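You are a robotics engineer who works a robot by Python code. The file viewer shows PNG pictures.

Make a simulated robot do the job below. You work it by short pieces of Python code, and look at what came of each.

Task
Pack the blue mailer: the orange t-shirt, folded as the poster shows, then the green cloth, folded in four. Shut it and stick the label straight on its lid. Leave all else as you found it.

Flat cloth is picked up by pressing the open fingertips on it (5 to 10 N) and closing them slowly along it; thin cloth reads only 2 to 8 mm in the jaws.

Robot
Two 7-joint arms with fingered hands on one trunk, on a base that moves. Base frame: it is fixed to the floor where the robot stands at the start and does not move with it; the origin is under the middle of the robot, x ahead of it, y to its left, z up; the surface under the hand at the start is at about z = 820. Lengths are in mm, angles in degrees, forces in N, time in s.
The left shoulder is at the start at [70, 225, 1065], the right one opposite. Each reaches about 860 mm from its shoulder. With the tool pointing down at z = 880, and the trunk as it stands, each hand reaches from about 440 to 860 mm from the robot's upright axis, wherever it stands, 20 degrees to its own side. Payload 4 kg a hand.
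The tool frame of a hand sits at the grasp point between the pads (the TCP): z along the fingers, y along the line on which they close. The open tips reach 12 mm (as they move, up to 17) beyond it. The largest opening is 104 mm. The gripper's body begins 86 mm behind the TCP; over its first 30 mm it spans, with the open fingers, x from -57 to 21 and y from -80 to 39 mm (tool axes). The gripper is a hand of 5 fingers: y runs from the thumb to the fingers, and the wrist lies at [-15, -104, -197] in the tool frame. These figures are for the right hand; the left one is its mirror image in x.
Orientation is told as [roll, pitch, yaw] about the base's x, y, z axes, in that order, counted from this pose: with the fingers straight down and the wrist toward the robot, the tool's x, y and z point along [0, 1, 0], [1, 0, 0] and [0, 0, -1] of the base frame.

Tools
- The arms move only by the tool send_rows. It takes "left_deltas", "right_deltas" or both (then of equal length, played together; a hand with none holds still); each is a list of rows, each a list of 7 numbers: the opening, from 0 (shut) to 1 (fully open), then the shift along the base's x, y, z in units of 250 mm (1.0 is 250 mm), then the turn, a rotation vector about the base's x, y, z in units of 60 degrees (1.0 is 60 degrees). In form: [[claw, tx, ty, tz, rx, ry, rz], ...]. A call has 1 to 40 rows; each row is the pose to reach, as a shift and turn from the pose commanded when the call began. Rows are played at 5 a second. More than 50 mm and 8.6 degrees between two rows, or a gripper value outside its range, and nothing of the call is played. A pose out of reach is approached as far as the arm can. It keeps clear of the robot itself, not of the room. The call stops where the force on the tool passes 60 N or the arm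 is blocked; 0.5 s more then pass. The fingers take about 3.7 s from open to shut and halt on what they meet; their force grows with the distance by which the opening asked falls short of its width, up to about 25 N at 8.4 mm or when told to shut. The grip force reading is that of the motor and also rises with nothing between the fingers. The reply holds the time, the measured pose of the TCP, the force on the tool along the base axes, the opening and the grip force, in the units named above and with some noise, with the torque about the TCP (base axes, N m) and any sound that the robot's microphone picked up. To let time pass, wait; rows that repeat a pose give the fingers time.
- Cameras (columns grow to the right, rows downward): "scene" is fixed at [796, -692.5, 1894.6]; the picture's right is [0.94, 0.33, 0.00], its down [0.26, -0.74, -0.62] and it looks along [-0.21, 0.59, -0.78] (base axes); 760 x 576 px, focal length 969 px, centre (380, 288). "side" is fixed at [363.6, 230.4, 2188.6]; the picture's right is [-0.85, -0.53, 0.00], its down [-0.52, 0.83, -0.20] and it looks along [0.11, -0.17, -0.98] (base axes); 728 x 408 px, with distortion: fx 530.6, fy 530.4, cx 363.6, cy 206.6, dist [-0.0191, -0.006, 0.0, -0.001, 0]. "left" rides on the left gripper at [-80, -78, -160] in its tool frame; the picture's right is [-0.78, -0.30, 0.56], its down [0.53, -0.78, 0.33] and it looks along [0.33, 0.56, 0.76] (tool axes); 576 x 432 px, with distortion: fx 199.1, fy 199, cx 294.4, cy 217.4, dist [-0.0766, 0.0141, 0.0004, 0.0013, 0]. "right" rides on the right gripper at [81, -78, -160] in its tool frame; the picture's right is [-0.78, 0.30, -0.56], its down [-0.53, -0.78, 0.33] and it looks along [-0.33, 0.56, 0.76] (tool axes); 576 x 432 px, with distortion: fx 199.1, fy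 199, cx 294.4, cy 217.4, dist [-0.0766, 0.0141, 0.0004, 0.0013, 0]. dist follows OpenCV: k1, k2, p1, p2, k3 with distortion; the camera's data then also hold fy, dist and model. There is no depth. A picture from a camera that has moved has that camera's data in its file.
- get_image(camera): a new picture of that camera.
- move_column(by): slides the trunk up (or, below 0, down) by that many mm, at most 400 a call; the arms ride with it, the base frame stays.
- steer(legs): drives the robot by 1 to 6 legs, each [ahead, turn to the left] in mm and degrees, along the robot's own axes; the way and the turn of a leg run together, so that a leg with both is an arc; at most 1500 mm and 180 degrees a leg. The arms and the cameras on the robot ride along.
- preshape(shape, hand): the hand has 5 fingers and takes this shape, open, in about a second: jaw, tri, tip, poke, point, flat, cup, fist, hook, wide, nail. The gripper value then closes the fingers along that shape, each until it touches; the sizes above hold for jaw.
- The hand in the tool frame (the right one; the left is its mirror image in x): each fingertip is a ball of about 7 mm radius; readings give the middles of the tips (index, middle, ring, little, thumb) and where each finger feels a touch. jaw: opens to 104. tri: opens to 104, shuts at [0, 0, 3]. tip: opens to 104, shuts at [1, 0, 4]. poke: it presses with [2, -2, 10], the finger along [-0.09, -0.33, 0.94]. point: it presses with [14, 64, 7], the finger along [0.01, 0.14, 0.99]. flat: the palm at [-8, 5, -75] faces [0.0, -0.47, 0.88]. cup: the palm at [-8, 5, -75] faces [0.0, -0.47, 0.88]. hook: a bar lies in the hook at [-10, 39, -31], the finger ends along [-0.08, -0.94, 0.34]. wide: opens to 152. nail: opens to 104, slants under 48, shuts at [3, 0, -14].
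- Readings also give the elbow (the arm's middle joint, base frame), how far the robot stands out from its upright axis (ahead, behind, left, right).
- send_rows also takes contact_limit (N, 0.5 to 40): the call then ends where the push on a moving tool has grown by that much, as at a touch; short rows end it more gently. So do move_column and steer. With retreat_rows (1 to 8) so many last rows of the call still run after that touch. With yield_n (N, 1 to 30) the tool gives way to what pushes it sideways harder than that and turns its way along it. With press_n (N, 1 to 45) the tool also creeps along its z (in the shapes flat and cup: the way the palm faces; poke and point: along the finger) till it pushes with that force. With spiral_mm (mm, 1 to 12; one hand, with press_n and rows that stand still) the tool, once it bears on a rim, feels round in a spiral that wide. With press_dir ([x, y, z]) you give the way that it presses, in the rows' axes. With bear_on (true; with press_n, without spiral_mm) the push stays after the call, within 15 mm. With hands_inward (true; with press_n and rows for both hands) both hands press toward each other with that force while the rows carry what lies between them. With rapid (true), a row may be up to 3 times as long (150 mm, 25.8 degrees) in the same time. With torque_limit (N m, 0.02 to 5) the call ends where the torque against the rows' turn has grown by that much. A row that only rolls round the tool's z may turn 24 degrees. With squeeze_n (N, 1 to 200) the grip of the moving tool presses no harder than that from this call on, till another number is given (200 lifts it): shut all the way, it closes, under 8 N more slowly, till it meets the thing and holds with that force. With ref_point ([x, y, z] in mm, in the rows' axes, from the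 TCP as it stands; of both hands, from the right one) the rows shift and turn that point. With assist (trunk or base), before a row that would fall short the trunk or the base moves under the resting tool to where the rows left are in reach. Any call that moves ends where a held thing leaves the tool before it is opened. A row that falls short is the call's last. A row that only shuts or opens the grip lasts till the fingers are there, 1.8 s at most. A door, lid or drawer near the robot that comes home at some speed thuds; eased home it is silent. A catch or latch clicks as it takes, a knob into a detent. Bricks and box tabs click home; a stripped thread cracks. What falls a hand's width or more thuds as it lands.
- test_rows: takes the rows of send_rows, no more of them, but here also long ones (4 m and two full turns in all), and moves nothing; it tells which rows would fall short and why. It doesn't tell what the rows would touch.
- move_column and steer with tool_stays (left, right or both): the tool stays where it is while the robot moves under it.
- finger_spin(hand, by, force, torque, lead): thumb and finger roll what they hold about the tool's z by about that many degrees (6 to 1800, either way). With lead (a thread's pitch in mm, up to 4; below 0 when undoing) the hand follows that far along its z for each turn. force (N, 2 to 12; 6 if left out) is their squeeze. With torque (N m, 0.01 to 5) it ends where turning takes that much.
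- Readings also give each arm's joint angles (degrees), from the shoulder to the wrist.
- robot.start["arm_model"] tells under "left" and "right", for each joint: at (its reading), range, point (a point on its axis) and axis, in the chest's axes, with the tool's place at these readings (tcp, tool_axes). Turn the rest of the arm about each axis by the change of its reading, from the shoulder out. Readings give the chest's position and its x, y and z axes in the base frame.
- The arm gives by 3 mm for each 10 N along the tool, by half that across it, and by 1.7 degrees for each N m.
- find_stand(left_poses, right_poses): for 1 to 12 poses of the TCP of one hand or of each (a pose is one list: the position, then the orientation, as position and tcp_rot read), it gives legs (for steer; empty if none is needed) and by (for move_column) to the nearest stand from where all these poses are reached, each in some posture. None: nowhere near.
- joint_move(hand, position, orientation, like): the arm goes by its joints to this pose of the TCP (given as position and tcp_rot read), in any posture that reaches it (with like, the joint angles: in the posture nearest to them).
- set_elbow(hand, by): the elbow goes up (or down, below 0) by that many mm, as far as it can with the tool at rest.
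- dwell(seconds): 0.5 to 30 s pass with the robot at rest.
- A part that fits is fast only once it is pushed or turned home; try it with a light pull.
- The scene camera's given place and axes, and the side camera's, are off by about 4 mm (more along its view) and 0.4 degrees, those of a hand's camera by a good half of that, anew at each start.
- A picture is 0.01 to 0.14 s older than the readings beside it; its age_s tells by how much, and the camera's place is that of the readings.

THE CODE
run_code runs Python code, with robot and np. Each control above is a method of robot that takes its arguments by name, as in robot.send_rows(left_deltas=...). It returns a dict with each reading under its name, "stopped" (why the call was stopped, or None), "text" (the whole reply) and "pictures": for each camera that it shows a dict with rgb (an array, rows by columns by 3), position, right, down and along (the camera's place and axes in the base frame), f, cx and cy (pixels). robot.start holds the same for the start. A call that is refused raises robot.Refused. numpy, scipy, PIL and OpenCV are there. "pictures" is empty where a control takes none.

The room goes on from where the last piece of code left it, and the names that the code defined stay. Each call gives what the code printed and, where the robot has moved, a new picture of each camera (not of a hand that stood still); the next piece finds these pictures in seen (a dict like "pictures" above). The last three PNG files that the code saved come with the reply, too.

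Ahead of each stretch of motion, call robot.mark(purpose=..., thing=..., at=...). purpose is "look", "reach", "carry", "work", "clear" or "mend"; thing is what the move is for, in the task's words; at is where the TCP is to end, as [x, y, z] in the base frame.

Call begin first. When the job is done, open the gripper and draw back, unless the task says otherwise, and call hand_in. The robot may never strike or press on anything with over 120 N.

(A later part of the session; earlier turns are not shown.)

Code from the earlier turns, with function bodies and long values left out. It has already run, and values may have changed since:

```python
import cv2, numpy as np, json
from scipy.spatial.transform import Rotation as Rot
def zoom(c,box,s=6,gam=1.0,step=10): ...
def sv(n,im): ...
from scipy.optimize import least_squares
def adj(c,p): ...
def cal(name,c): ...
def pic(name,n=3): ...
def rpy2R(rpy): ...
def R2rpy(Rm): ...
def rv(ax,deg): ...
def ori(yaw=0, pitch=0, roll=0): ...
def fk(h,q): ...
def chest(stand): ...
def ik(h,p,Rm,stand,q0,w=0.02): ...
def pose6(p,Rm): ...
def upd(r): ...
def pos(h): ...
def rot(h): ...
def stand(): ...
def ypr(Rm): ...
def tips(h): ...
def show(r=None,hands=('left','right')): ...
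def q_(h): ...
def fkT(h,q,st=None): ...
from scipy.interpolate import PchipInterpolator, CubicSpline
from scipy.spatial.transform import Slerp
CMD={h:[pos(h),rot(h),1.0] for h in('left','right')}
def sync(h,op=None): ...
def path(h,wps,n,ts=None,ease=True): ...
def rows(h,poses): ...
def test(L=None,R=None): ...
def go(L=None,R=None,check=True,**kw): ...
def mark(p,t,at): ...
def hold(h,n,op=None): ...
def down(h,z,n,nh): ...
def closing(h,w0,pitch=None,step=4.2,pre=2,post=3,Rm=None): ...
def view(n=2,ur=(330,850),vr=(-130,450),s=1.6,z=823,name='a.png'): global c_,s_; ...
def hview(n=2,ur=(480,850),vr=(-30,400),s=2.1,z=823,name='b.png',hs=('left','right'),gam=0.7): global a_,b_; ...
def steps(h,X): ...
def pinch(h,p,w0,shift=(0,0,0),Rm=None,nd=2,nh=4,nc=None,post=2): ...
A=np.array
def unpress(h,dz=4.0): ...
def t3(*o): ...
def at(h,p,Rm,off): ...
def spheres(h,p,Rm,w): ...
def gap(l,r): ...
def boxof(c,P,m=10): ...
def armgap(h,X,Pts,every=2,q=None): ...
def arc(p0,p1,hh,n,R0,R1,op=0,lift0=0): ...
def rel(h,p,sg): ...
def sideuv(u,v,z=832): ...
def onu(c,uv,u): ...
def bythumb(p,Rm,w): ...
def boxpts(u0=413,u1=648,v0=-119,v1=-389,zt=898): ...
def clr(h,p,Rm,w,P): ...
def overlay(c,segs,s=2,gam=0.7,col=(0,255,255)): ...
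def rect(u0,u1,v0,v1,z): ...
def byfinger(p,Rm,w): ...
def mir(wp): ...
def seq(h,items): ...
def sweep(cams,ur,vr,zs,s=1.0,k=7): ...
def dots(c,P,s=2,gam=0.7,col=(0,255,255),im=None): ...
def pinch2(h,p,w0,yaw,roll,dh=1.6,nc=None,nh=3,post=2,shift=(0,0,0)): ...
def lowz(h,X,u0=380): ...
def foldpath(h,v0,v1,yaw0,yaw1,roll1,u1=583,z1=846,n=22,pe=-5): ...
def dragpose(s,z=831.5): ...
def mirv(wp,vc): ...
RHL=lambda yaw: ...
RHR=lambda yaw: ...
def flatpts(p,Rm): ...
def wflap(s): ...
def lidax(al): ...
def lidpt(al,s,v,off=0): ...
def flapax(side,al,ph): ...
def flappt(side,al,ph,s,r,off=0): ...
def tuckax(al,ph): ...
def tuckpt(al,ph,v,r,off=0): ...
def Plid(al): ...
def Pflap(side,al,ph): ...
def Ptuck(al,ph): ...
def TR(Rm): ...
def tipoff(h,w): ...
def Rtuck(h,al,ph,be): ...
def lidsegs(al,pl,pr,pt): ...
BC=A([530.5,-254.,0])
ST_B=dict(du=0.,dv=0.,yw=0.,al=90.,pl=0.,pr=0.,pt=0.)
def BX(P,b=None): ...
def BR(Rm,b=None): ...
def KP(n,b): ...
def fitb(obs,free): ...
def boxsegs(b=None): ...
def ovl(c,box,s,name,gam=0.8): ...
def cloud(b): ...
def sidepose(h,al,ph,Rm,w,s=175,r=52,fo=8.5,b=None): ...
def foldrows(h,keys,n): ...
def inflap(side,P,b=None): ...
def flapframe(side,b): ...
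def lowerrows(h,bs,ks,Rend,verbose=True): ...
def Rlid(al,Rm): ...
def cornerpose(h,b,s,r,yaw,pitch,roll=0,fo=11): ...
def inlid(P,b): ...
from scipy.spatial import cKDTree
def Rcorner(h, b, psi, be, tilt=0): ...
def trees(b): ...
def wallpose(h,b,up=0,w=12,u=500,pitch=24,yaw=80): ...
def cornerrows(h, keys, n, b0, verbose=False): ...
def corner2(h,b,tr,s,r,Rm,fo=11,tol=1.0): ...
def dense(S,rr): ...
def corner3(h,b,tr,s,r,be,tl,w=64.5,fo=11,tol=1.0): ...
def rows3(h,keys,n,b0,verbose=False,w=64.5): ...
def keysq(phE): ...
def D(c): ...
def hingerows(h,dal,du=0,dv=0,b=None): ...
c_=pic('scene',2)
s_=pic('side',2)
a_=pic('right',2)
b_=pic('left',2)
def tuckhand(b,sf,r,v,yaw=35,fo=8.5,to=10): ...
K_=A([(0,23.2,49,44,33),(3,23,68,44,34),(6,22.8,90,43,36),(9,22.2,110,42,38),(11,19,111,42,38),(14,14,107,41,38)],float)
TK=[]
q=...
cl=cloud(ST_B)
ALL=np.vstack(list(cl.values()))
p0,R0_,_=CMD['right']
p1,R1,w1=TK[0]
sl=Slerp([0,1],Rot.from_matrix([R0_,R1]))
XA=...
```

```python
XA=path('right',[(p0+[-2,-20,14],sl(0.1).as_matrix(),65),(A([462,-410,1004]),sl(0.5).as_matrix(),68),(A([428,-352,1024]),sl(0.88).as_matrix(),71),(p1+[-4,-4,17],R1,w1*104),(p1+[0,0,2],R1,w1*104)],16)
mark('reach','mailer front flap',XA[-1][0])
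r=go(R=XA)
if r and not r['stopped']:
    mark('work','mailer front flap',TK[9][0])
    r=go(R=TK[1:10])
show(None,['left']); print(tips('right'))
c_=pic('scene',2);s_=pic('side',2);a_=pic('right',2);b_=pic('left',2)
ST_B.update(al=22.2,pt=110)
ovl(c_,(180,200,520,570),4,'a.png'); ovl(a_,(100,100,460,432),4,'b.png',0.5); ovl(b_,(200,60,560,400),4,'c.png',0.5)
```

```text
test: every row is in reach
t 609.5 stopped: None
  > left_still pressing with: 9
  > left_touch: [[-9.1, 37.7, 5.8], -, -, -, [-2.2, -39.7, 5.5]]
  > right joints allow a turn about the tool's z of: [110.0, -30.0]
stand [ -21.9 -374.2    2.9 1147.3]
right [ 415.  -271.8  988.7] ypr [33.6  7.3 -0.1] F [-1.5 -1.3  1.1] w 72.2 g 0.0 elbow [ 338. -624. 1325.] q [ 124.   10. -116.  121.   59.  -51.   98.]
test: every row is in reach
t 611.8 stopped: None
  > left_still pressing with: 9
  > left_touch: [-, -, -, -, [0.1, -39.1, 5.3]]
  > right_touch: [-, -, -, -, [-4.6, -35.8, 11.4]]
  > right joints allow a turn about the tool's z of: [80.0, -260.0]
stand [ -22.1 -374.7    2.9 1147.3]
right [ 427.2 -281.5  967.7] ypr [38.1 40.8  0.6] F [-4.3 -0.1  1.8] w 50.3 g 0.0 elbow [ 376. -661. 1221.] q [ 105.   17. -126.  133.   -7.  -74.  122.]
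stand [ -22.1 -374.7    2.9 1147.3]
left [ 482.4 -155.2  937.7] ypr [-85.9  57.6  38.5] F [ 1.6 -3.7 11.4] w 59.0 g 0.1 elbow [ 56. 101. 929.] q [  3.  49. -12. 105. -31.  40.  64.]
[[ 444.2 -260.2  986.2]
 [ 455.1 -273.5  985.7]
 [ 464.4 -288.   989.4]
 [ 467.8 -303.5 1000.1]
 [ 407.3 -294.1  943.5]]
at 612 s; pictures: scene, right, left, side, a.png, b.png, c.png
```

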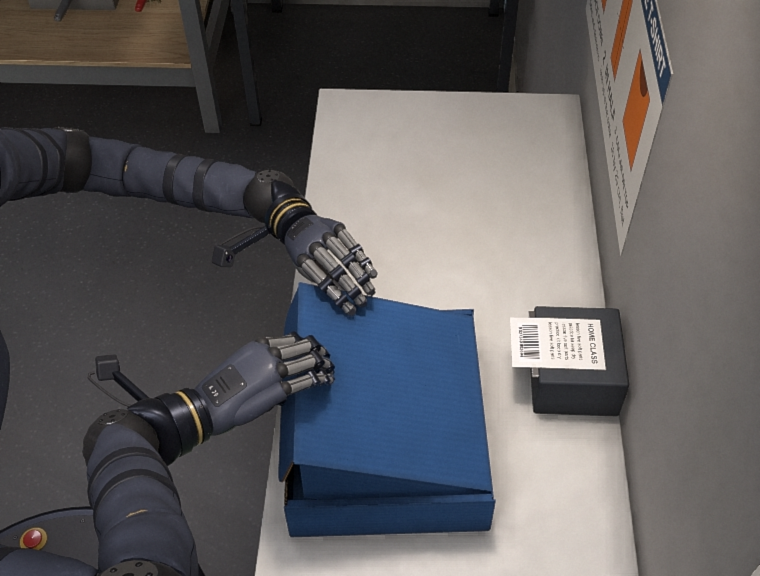

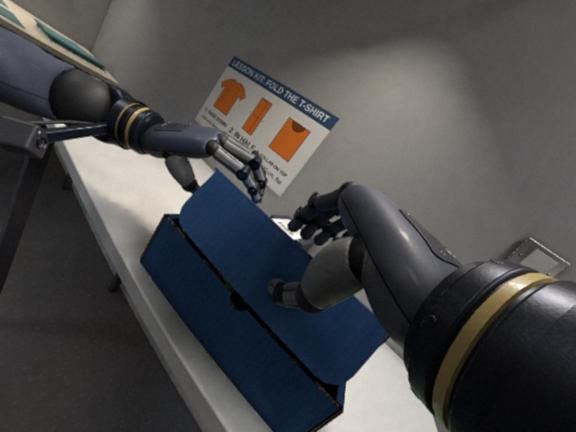

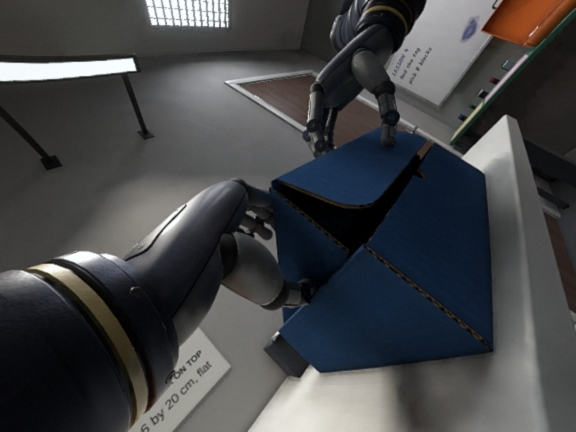

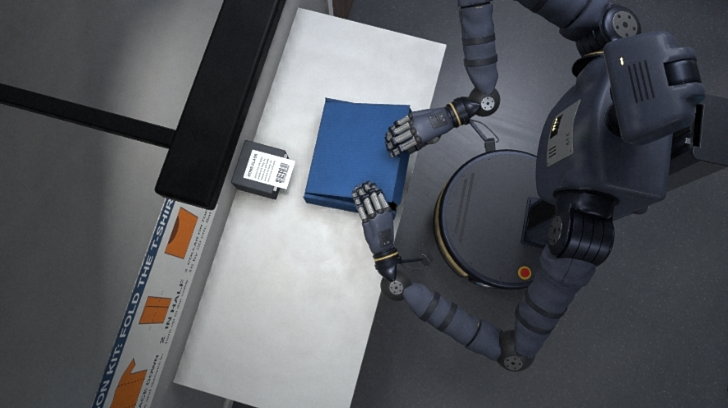

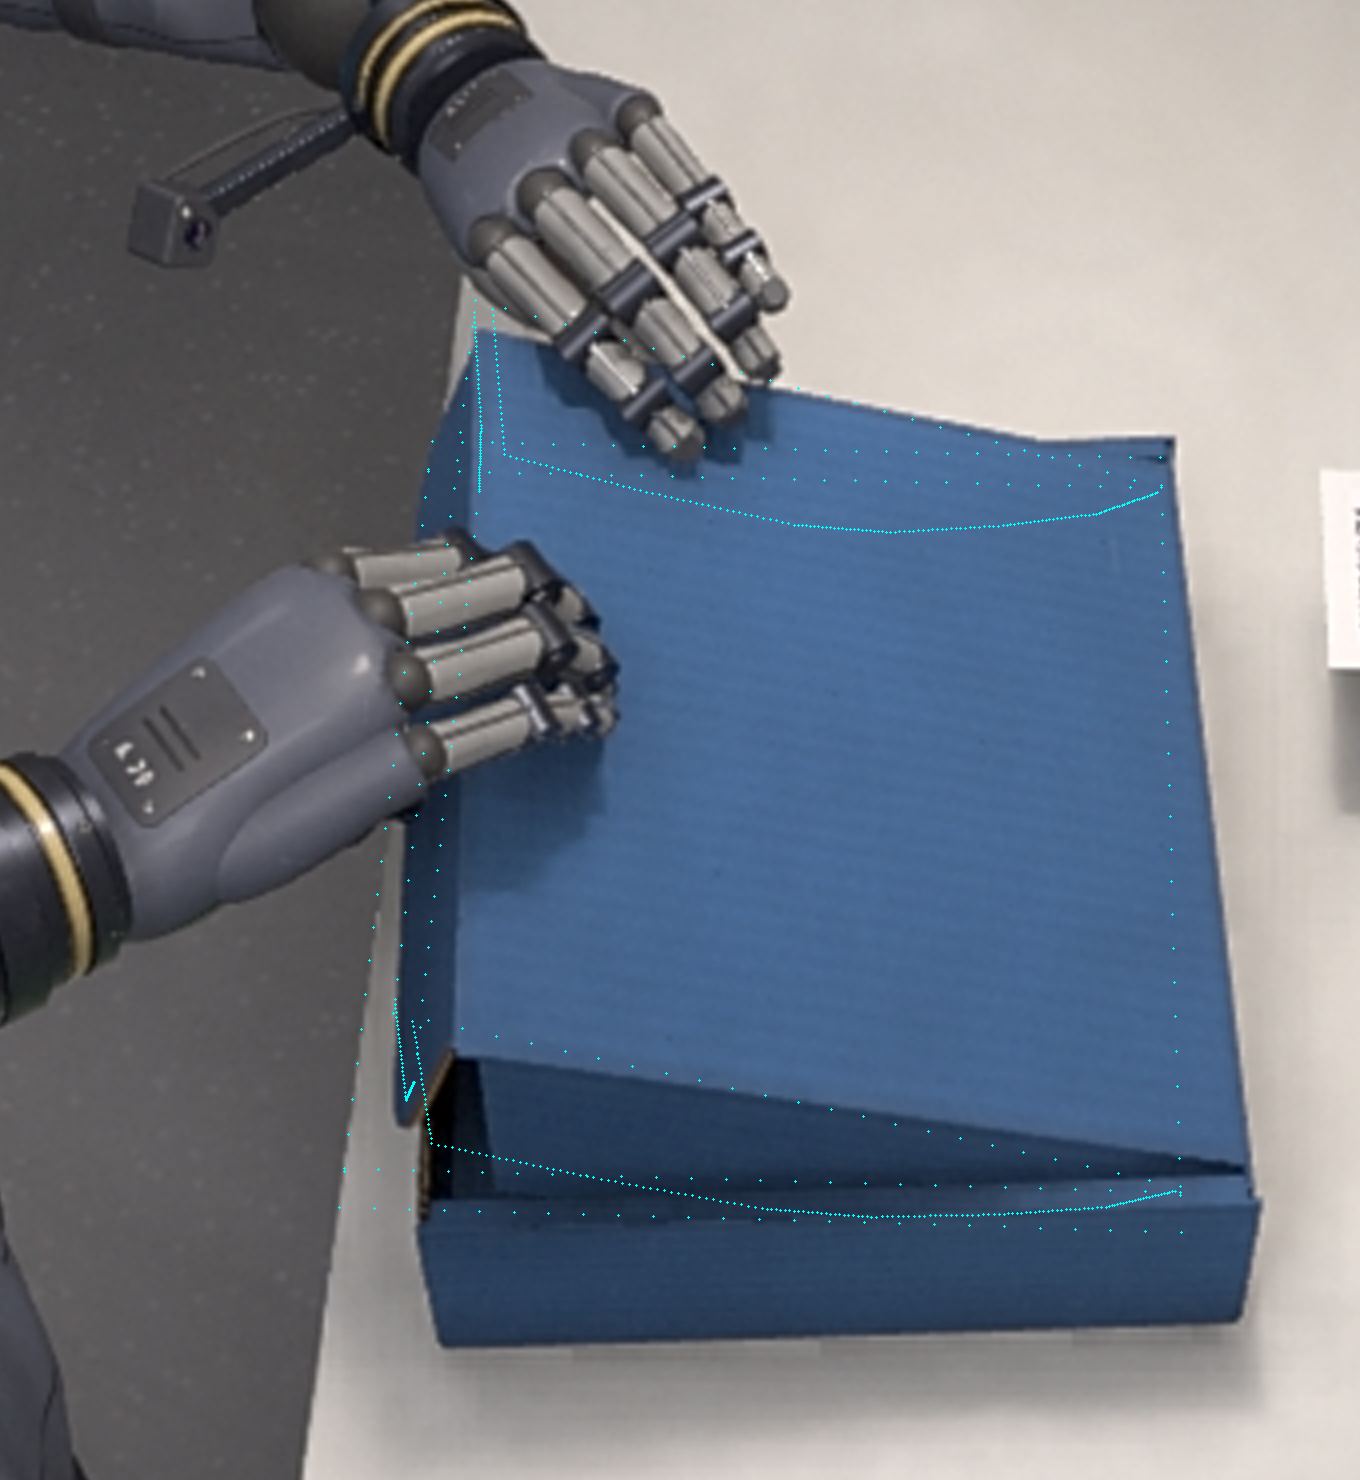

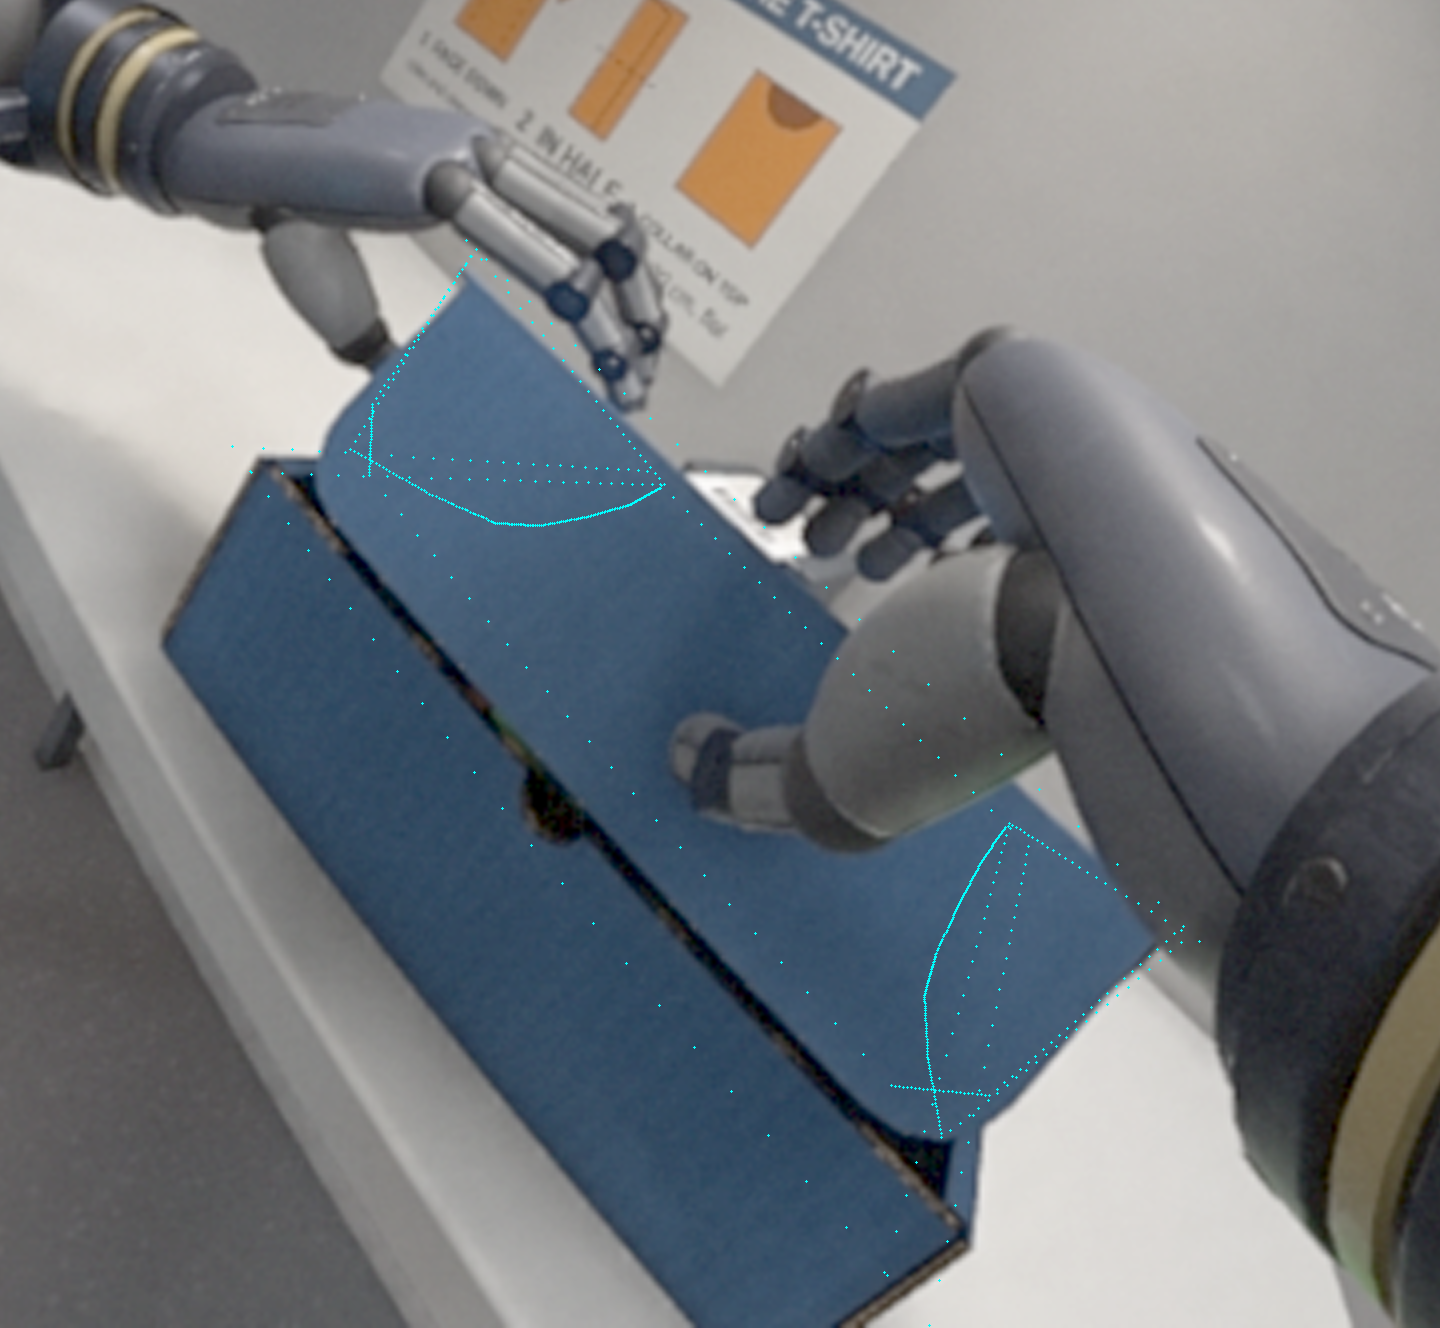

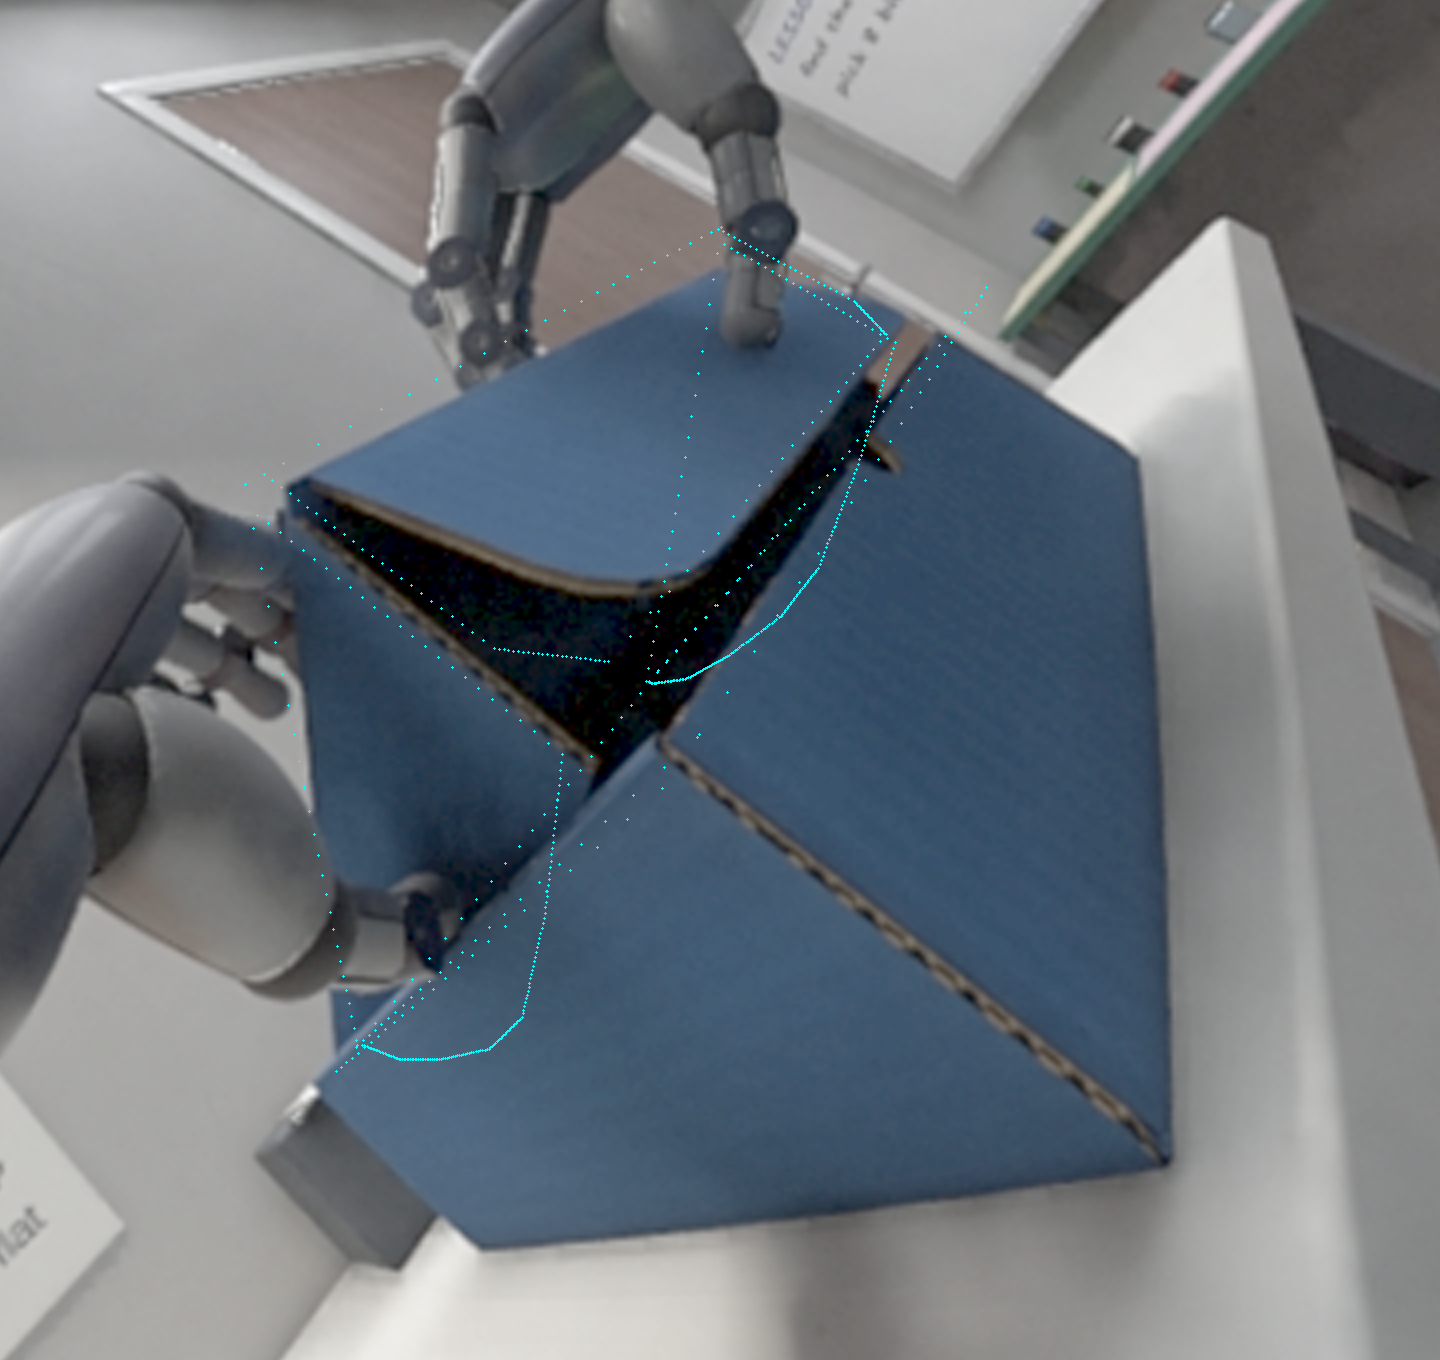

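```python
ST_B.update(yw=5,al=20,pt=92)
fitb([(c_,'RL',(473.5,309.5)),(c_,'RR',(495,499.5)),(c_,'RRb',(490,530)),(c_,'FRb',(290,536)),(c_,'FR',(284.5,504)),(c_,'LL',(299.5,282)),(c_,'LR',(293.5,462)),(c_,'tR',(280,480)),
      (a_,'FL',(164,215)),(a_,'FLb',(141,261)),(a_,'FR',(343,412)),(a_,'LL',(216,169)),(a_,'LR',(388,336)),(a_,'tL',(180,222)),(a_,'tR',(325,384)),
      (b_,'FLb',(492,351)),(b_,'FR',(434,142)),(b_,'FRb',(484.5,175)),(b_,'LL',(272,182)),(b_,'tL',(371,205))],['du','dv','yw','al','pt'])
def inbox(P,b=None):
    b=b or ST_B; a=np.radians(b['yw']); M=A([[np.cos(a),-np.sin(a),0],[np.sin(a),np.cos(a),0],[0,0,1]])
    return (A(P,float)-BC-A([b['du'],b['dv'],0]))@M+BC
for nm,o in(('FL',((a_,(164,215)),(b_,(365,246)))),('FR',((a_,(343,412)),(b_,(434,142)),(c_,(284.5,504)))),('LL',((a_,(216,169)),(b_,(272,182)),(c_,(299.5,282)))),('LR',((a_,(388,336)),(c_,(293.5,462)))),('tL',((a_,(180,222)),(b_,(371,205)))),('tR',((a_,(325,384)),(c_,(280,480))))):
    print(nm,inbox(t3(*o)).round(1))
print('right tips box',inbox(tips('right')).round(1),'left',inbox(tips('left')).round(1))
print(inlid(tips('right')[0],ST_B).round(1),inlid(tips('left')[0],ST_B).round(1))
ovl(a_,(100,100,460,432),4,'b.png',0.5); ovl(b_,(200,60,560,400),4,'c.png',0.5)
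```

```text
{'du': -1.0, 'dv': -12.3, 'yw': 4.7, 'al': 19.4, 'pl': 91, 'pr': 91, 'pt': 88.5}
[('RL', (-1.2, -1.7)), ('RR', (0.1, -0.3)), ('RRb', (-0.3, -0.7)), ('FRb', (0.6, 0.7)), ('FR', (0.3, 3.0)), ('LL', (0.1, 1.5)), ('LR', (2.2, 0.2)), ('tR', (-1.3, 4.0)), ('FL', (-0.3, -0.1)), ('FLb', (-3.0, 0.3)), ('FR', (-0.7, -0.2)), ('LL', (-1.5, 1.1)), ('LR', (4.5, -0.1)), ('tL', (-4.8, -4.5)), ('tR', (9.4, 6.4)), ('FLb', (2.7, 4.8)), ('FR', (0.7, 2.7)), ('FRb', (-0.3, 0.2)), ('LL', (3.5, 4.7)), ('tL', (-5.2, 6.3))]
[ 400.  -143.7  900.3] [0.6, 0.6]
FL [ 411.5 -121.2  900.3]
[ 421.6 -409.2  901. ] [0.9, 1.1, 1.8]
FR [ 411.3 -387.6  901. ]
[ 420.1 -153.8  979.3] [1.3, 1.3, 0.6]
LL [ 430.7 -132.9  979.3]
[ 438.  -393.7  973.2] [0.8, 0.8]
LR [ 428.9 -373.5  973.2]
[ 397.8 -172.5  913.1] [0.4, 0.4]
tL [ 406.9 -149.7  913.1]
[ 416.4 -382.6  908.9] [0.7, 0.7]
tR [ 408.2 -360.6  908.9]
right tips box [[ 446.  -241.   986.2]
 [ 455.7 -255.1  985.7]
 [ 463.9 -270.3  989.4]
 [ 466.  -286.1 1000.1]
 [ 406.4 -271.7  943.5]] left [[ 490.2 -165.9  966.8]
 [ 504.  -156.9  972.5]
 [ 514.9 -145.9  979.7]
 [ 518.6 -130.2  991.7]
 [ 497.5 -121.8  910.1]]
[219.3 109.   14.6] [171.2  33.9  11.1]
at 612 s; pictures: b.png, c.png
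```

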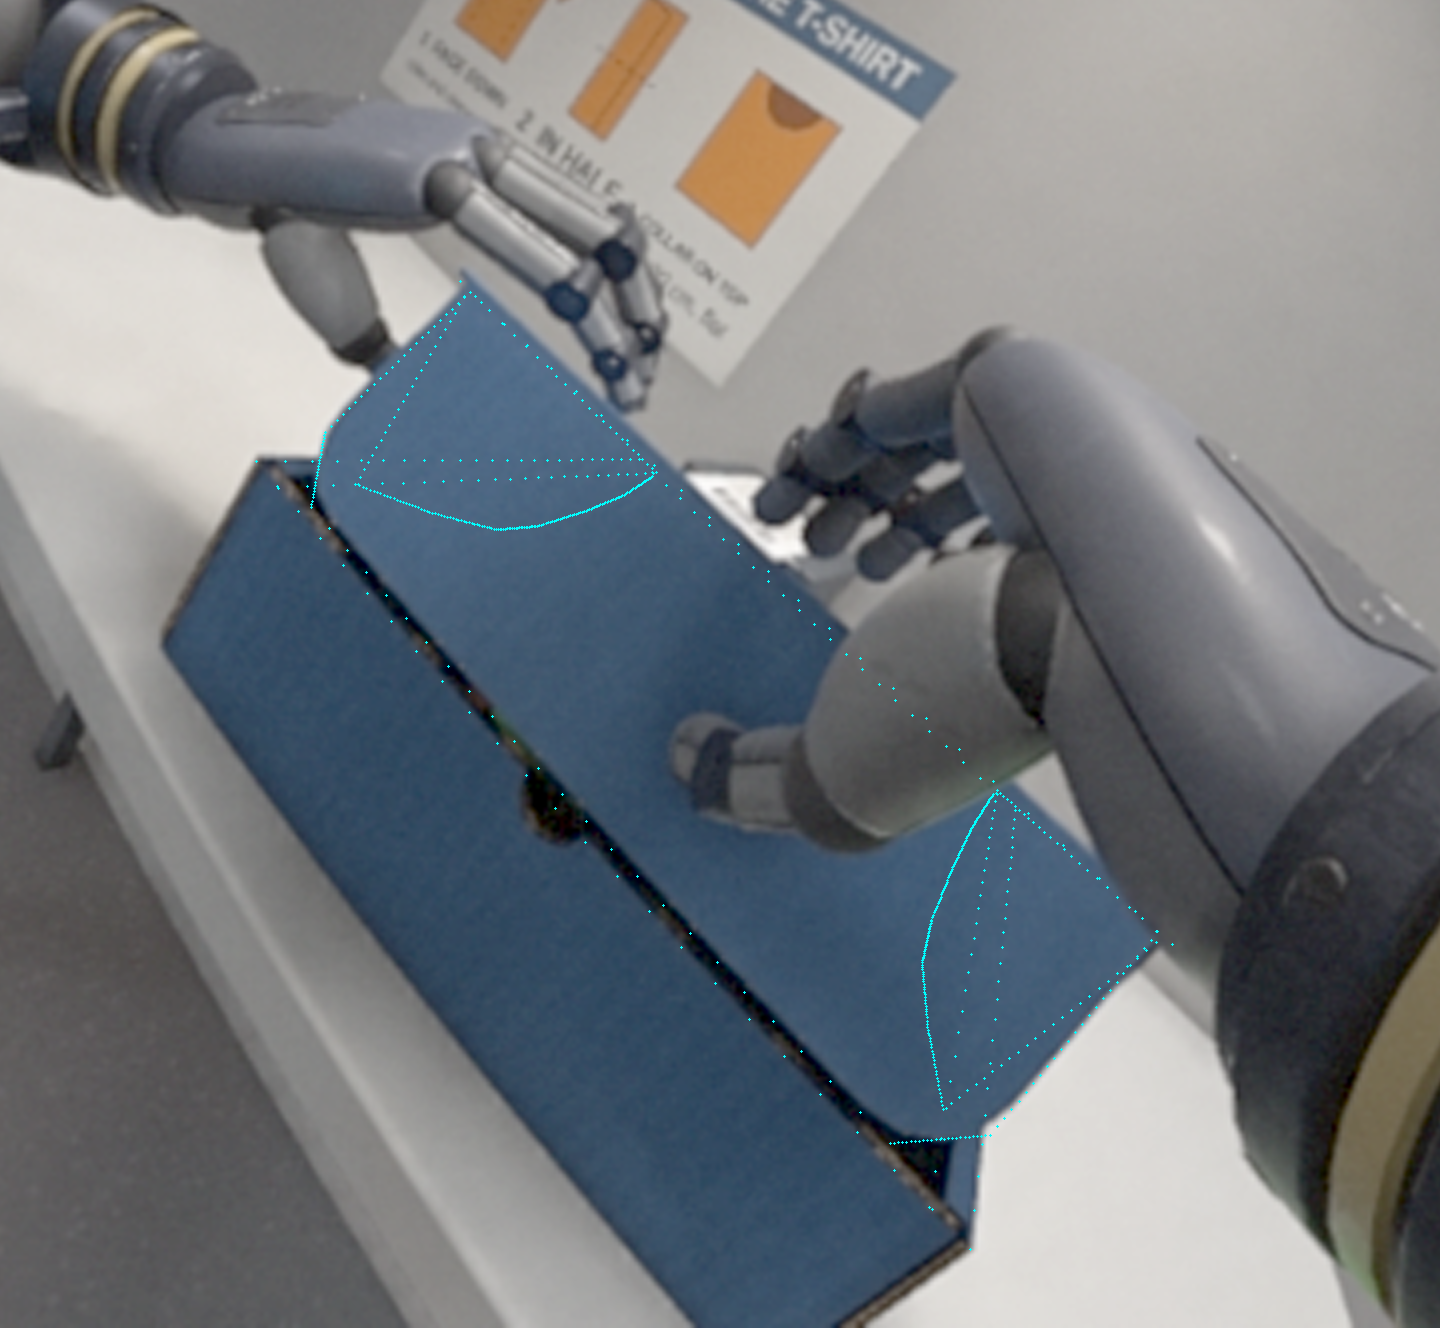

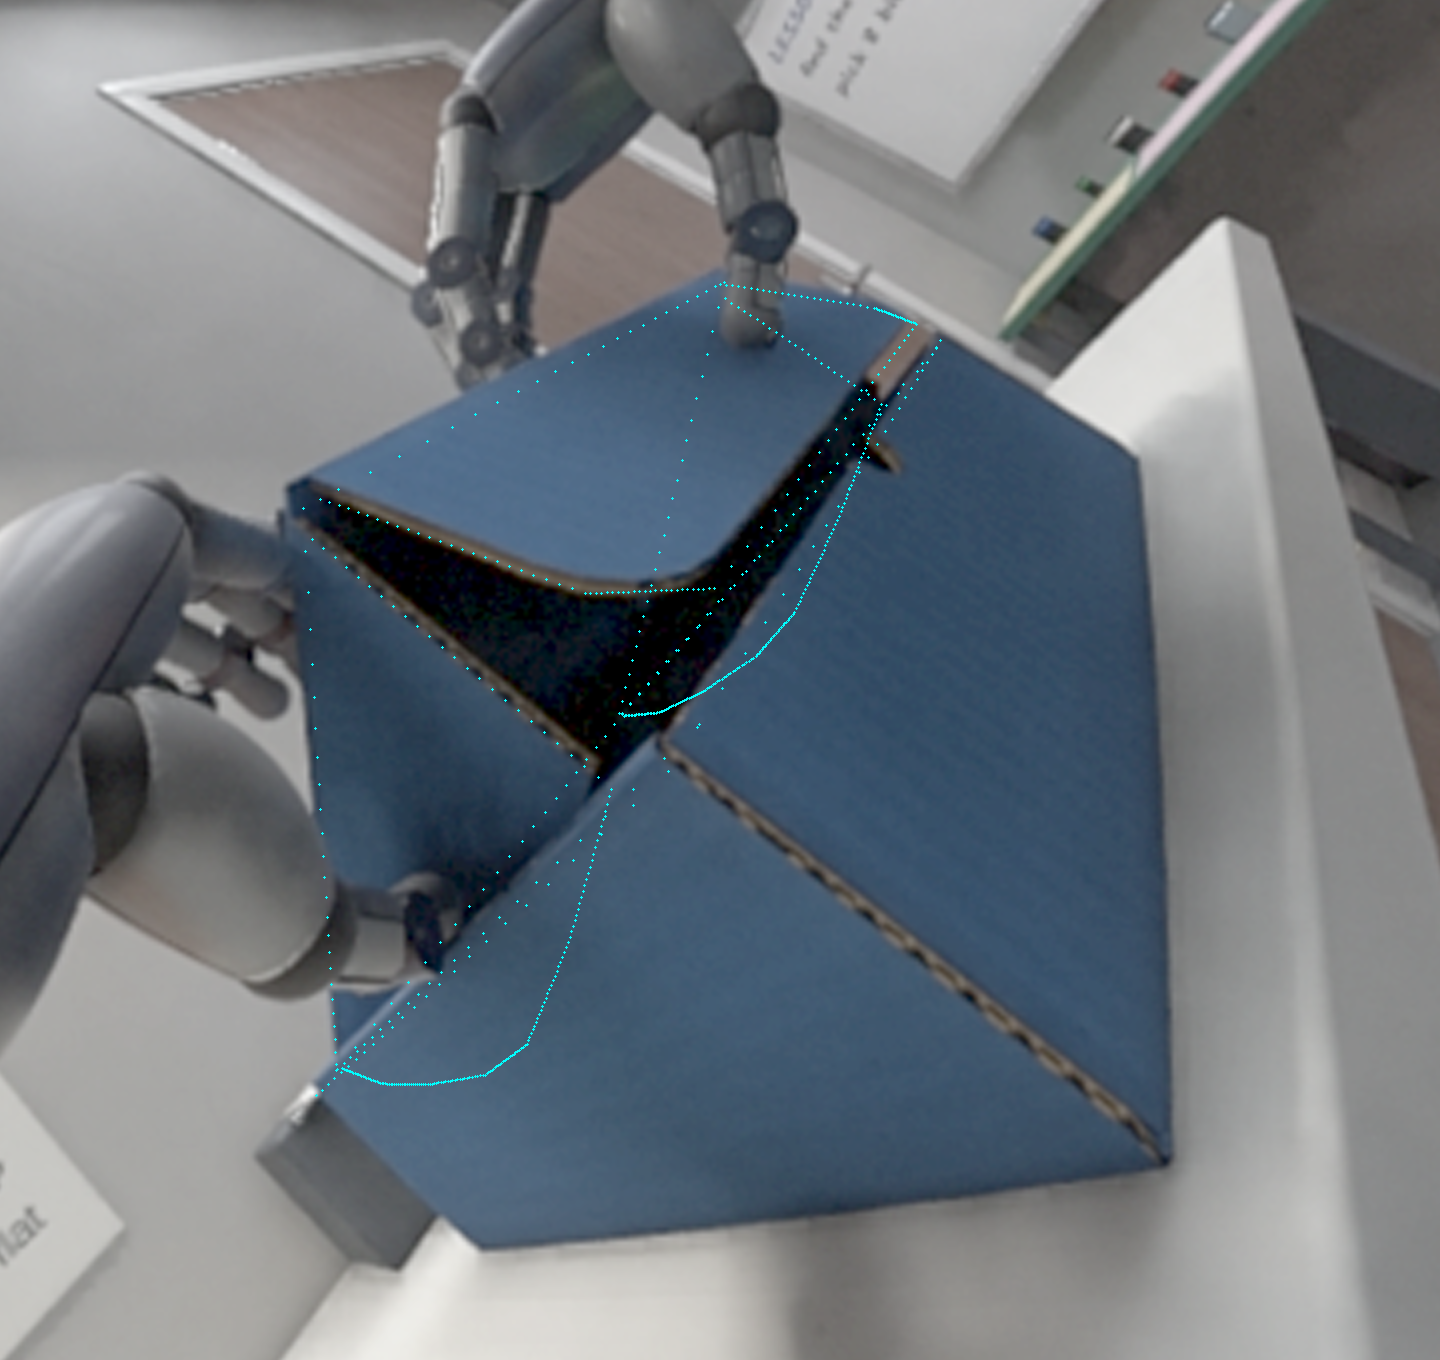

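```python
sync('left'); p0,Rm,w0=CMD['left']
mark('work','blue mailer',p0+[0,-3,0])
r=go(L=seq('left',[(p0+[0,-1.5,1],Rm,67),(p0+[0,-3,1.5],Rm,69)]+[(p0+[0,-3,1.5],Rm,69)]*3),press_n=18,press_dir=[0,0,-1],bear_on=True)
print(inbox(tips('left')).round(1)[[0,4]])
p0,Rm,w0=CMD['right']; bu=BX(A([1,0,0.]))-BX(A([0,0,0.])); bv_=BX(A([0,1,0.]))-BX(A([0,0,0.]))
X=[(p0+bu*a+bv_*c+[0,0,z],Rm,w0) for a,c,z in((1,5,0.5),(4,11,1),(7.5,16,1),(10.5,19,1),(12,20,1))]
print(gap((pos('left'),rot('left'),66),(X[-1][0],Rm,50)))
mark('work','mailer front flap',X[-1][0])
r=go(R=X); show(None,['left'])
c_=pic('scene',2);s_=pic('side',2);a_=pic('right',2);b_=pic('left',2)
sv('a.png',zoom(c_,(240,260,520,560),4,0.6,10)); sv('b.png',zoom(a_,(120,140,420,432),4,0.45,20)); sv('c.png',zoom(b_,(240,80,520,380),4,0.45,20))
```

```text
test: every row is in reach
t 613.4 stopped: None
  > left_mean force: [2.07, -0.15, 18.53]
  > left_still pressing with: 18
  > left_touch: [-, -, -, -, [-1.6, -43.4, 4.6]]
  > right_mean force: [-3.68, -2.78, 0.79]
  > right_touch: [-, -, -, -, [-7.3, -37.4, 11.4]]
  > left joints allow a turn about the tool's z of: [220.0, -210.0]
stand [ -22.6 -375.1    2.9 1147. ]
left [ 482.4 -157.8  939.7] ypr [-86.3  57.4  38.9] F [ 0.8 -0.5 15.3] w 69.2 g 0.1 elbow [ 57. 102. 929.] q [  3.  49. -12. 105. -31.  39.  64.]
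[[ 489.6 -169.5  971.2]
 [ 496.  -121.6  910.3]]
(np.float64(45.1), 1, 0)
test: every row is in reach
t 614.9 stopped: None
  > left_still pressing with: 18
  > left_touch: [-, -, -, -, [0.6, -41.9, 2.4]]
  > right_touch: [-, -, -, -, [-5.2, -34.5, 11.3]]
  > right joints allow a turn about the tool's z of: [80.0, -250.0]
stand [ -23.  -375.3    2.9 1145.7]
right [ 437.  -261.5  968.9] ypr [38.2 40.6  0.4] F [-7.3 -3.4 -0.5] w 50.2 g 0.0 elbow [ 378. -643. 1223.] q [ 106.   14. -125.  129.   -4.  -72.  122.]
stand [ -23.  -375.3    2.9 1145.7]
left [ 481.7 -158.1  937.4] ypr [-86.2  57.5  38.9] F [ 1.6 -0.  16.6] w 68.5 g 0.0 elbow [ 56. 101. 927.] q [  3.  49. -12. 105. -31.  39.  64.]
at 615 s; pictures: scene, right, left, side, a.png, b.png, c.png
```

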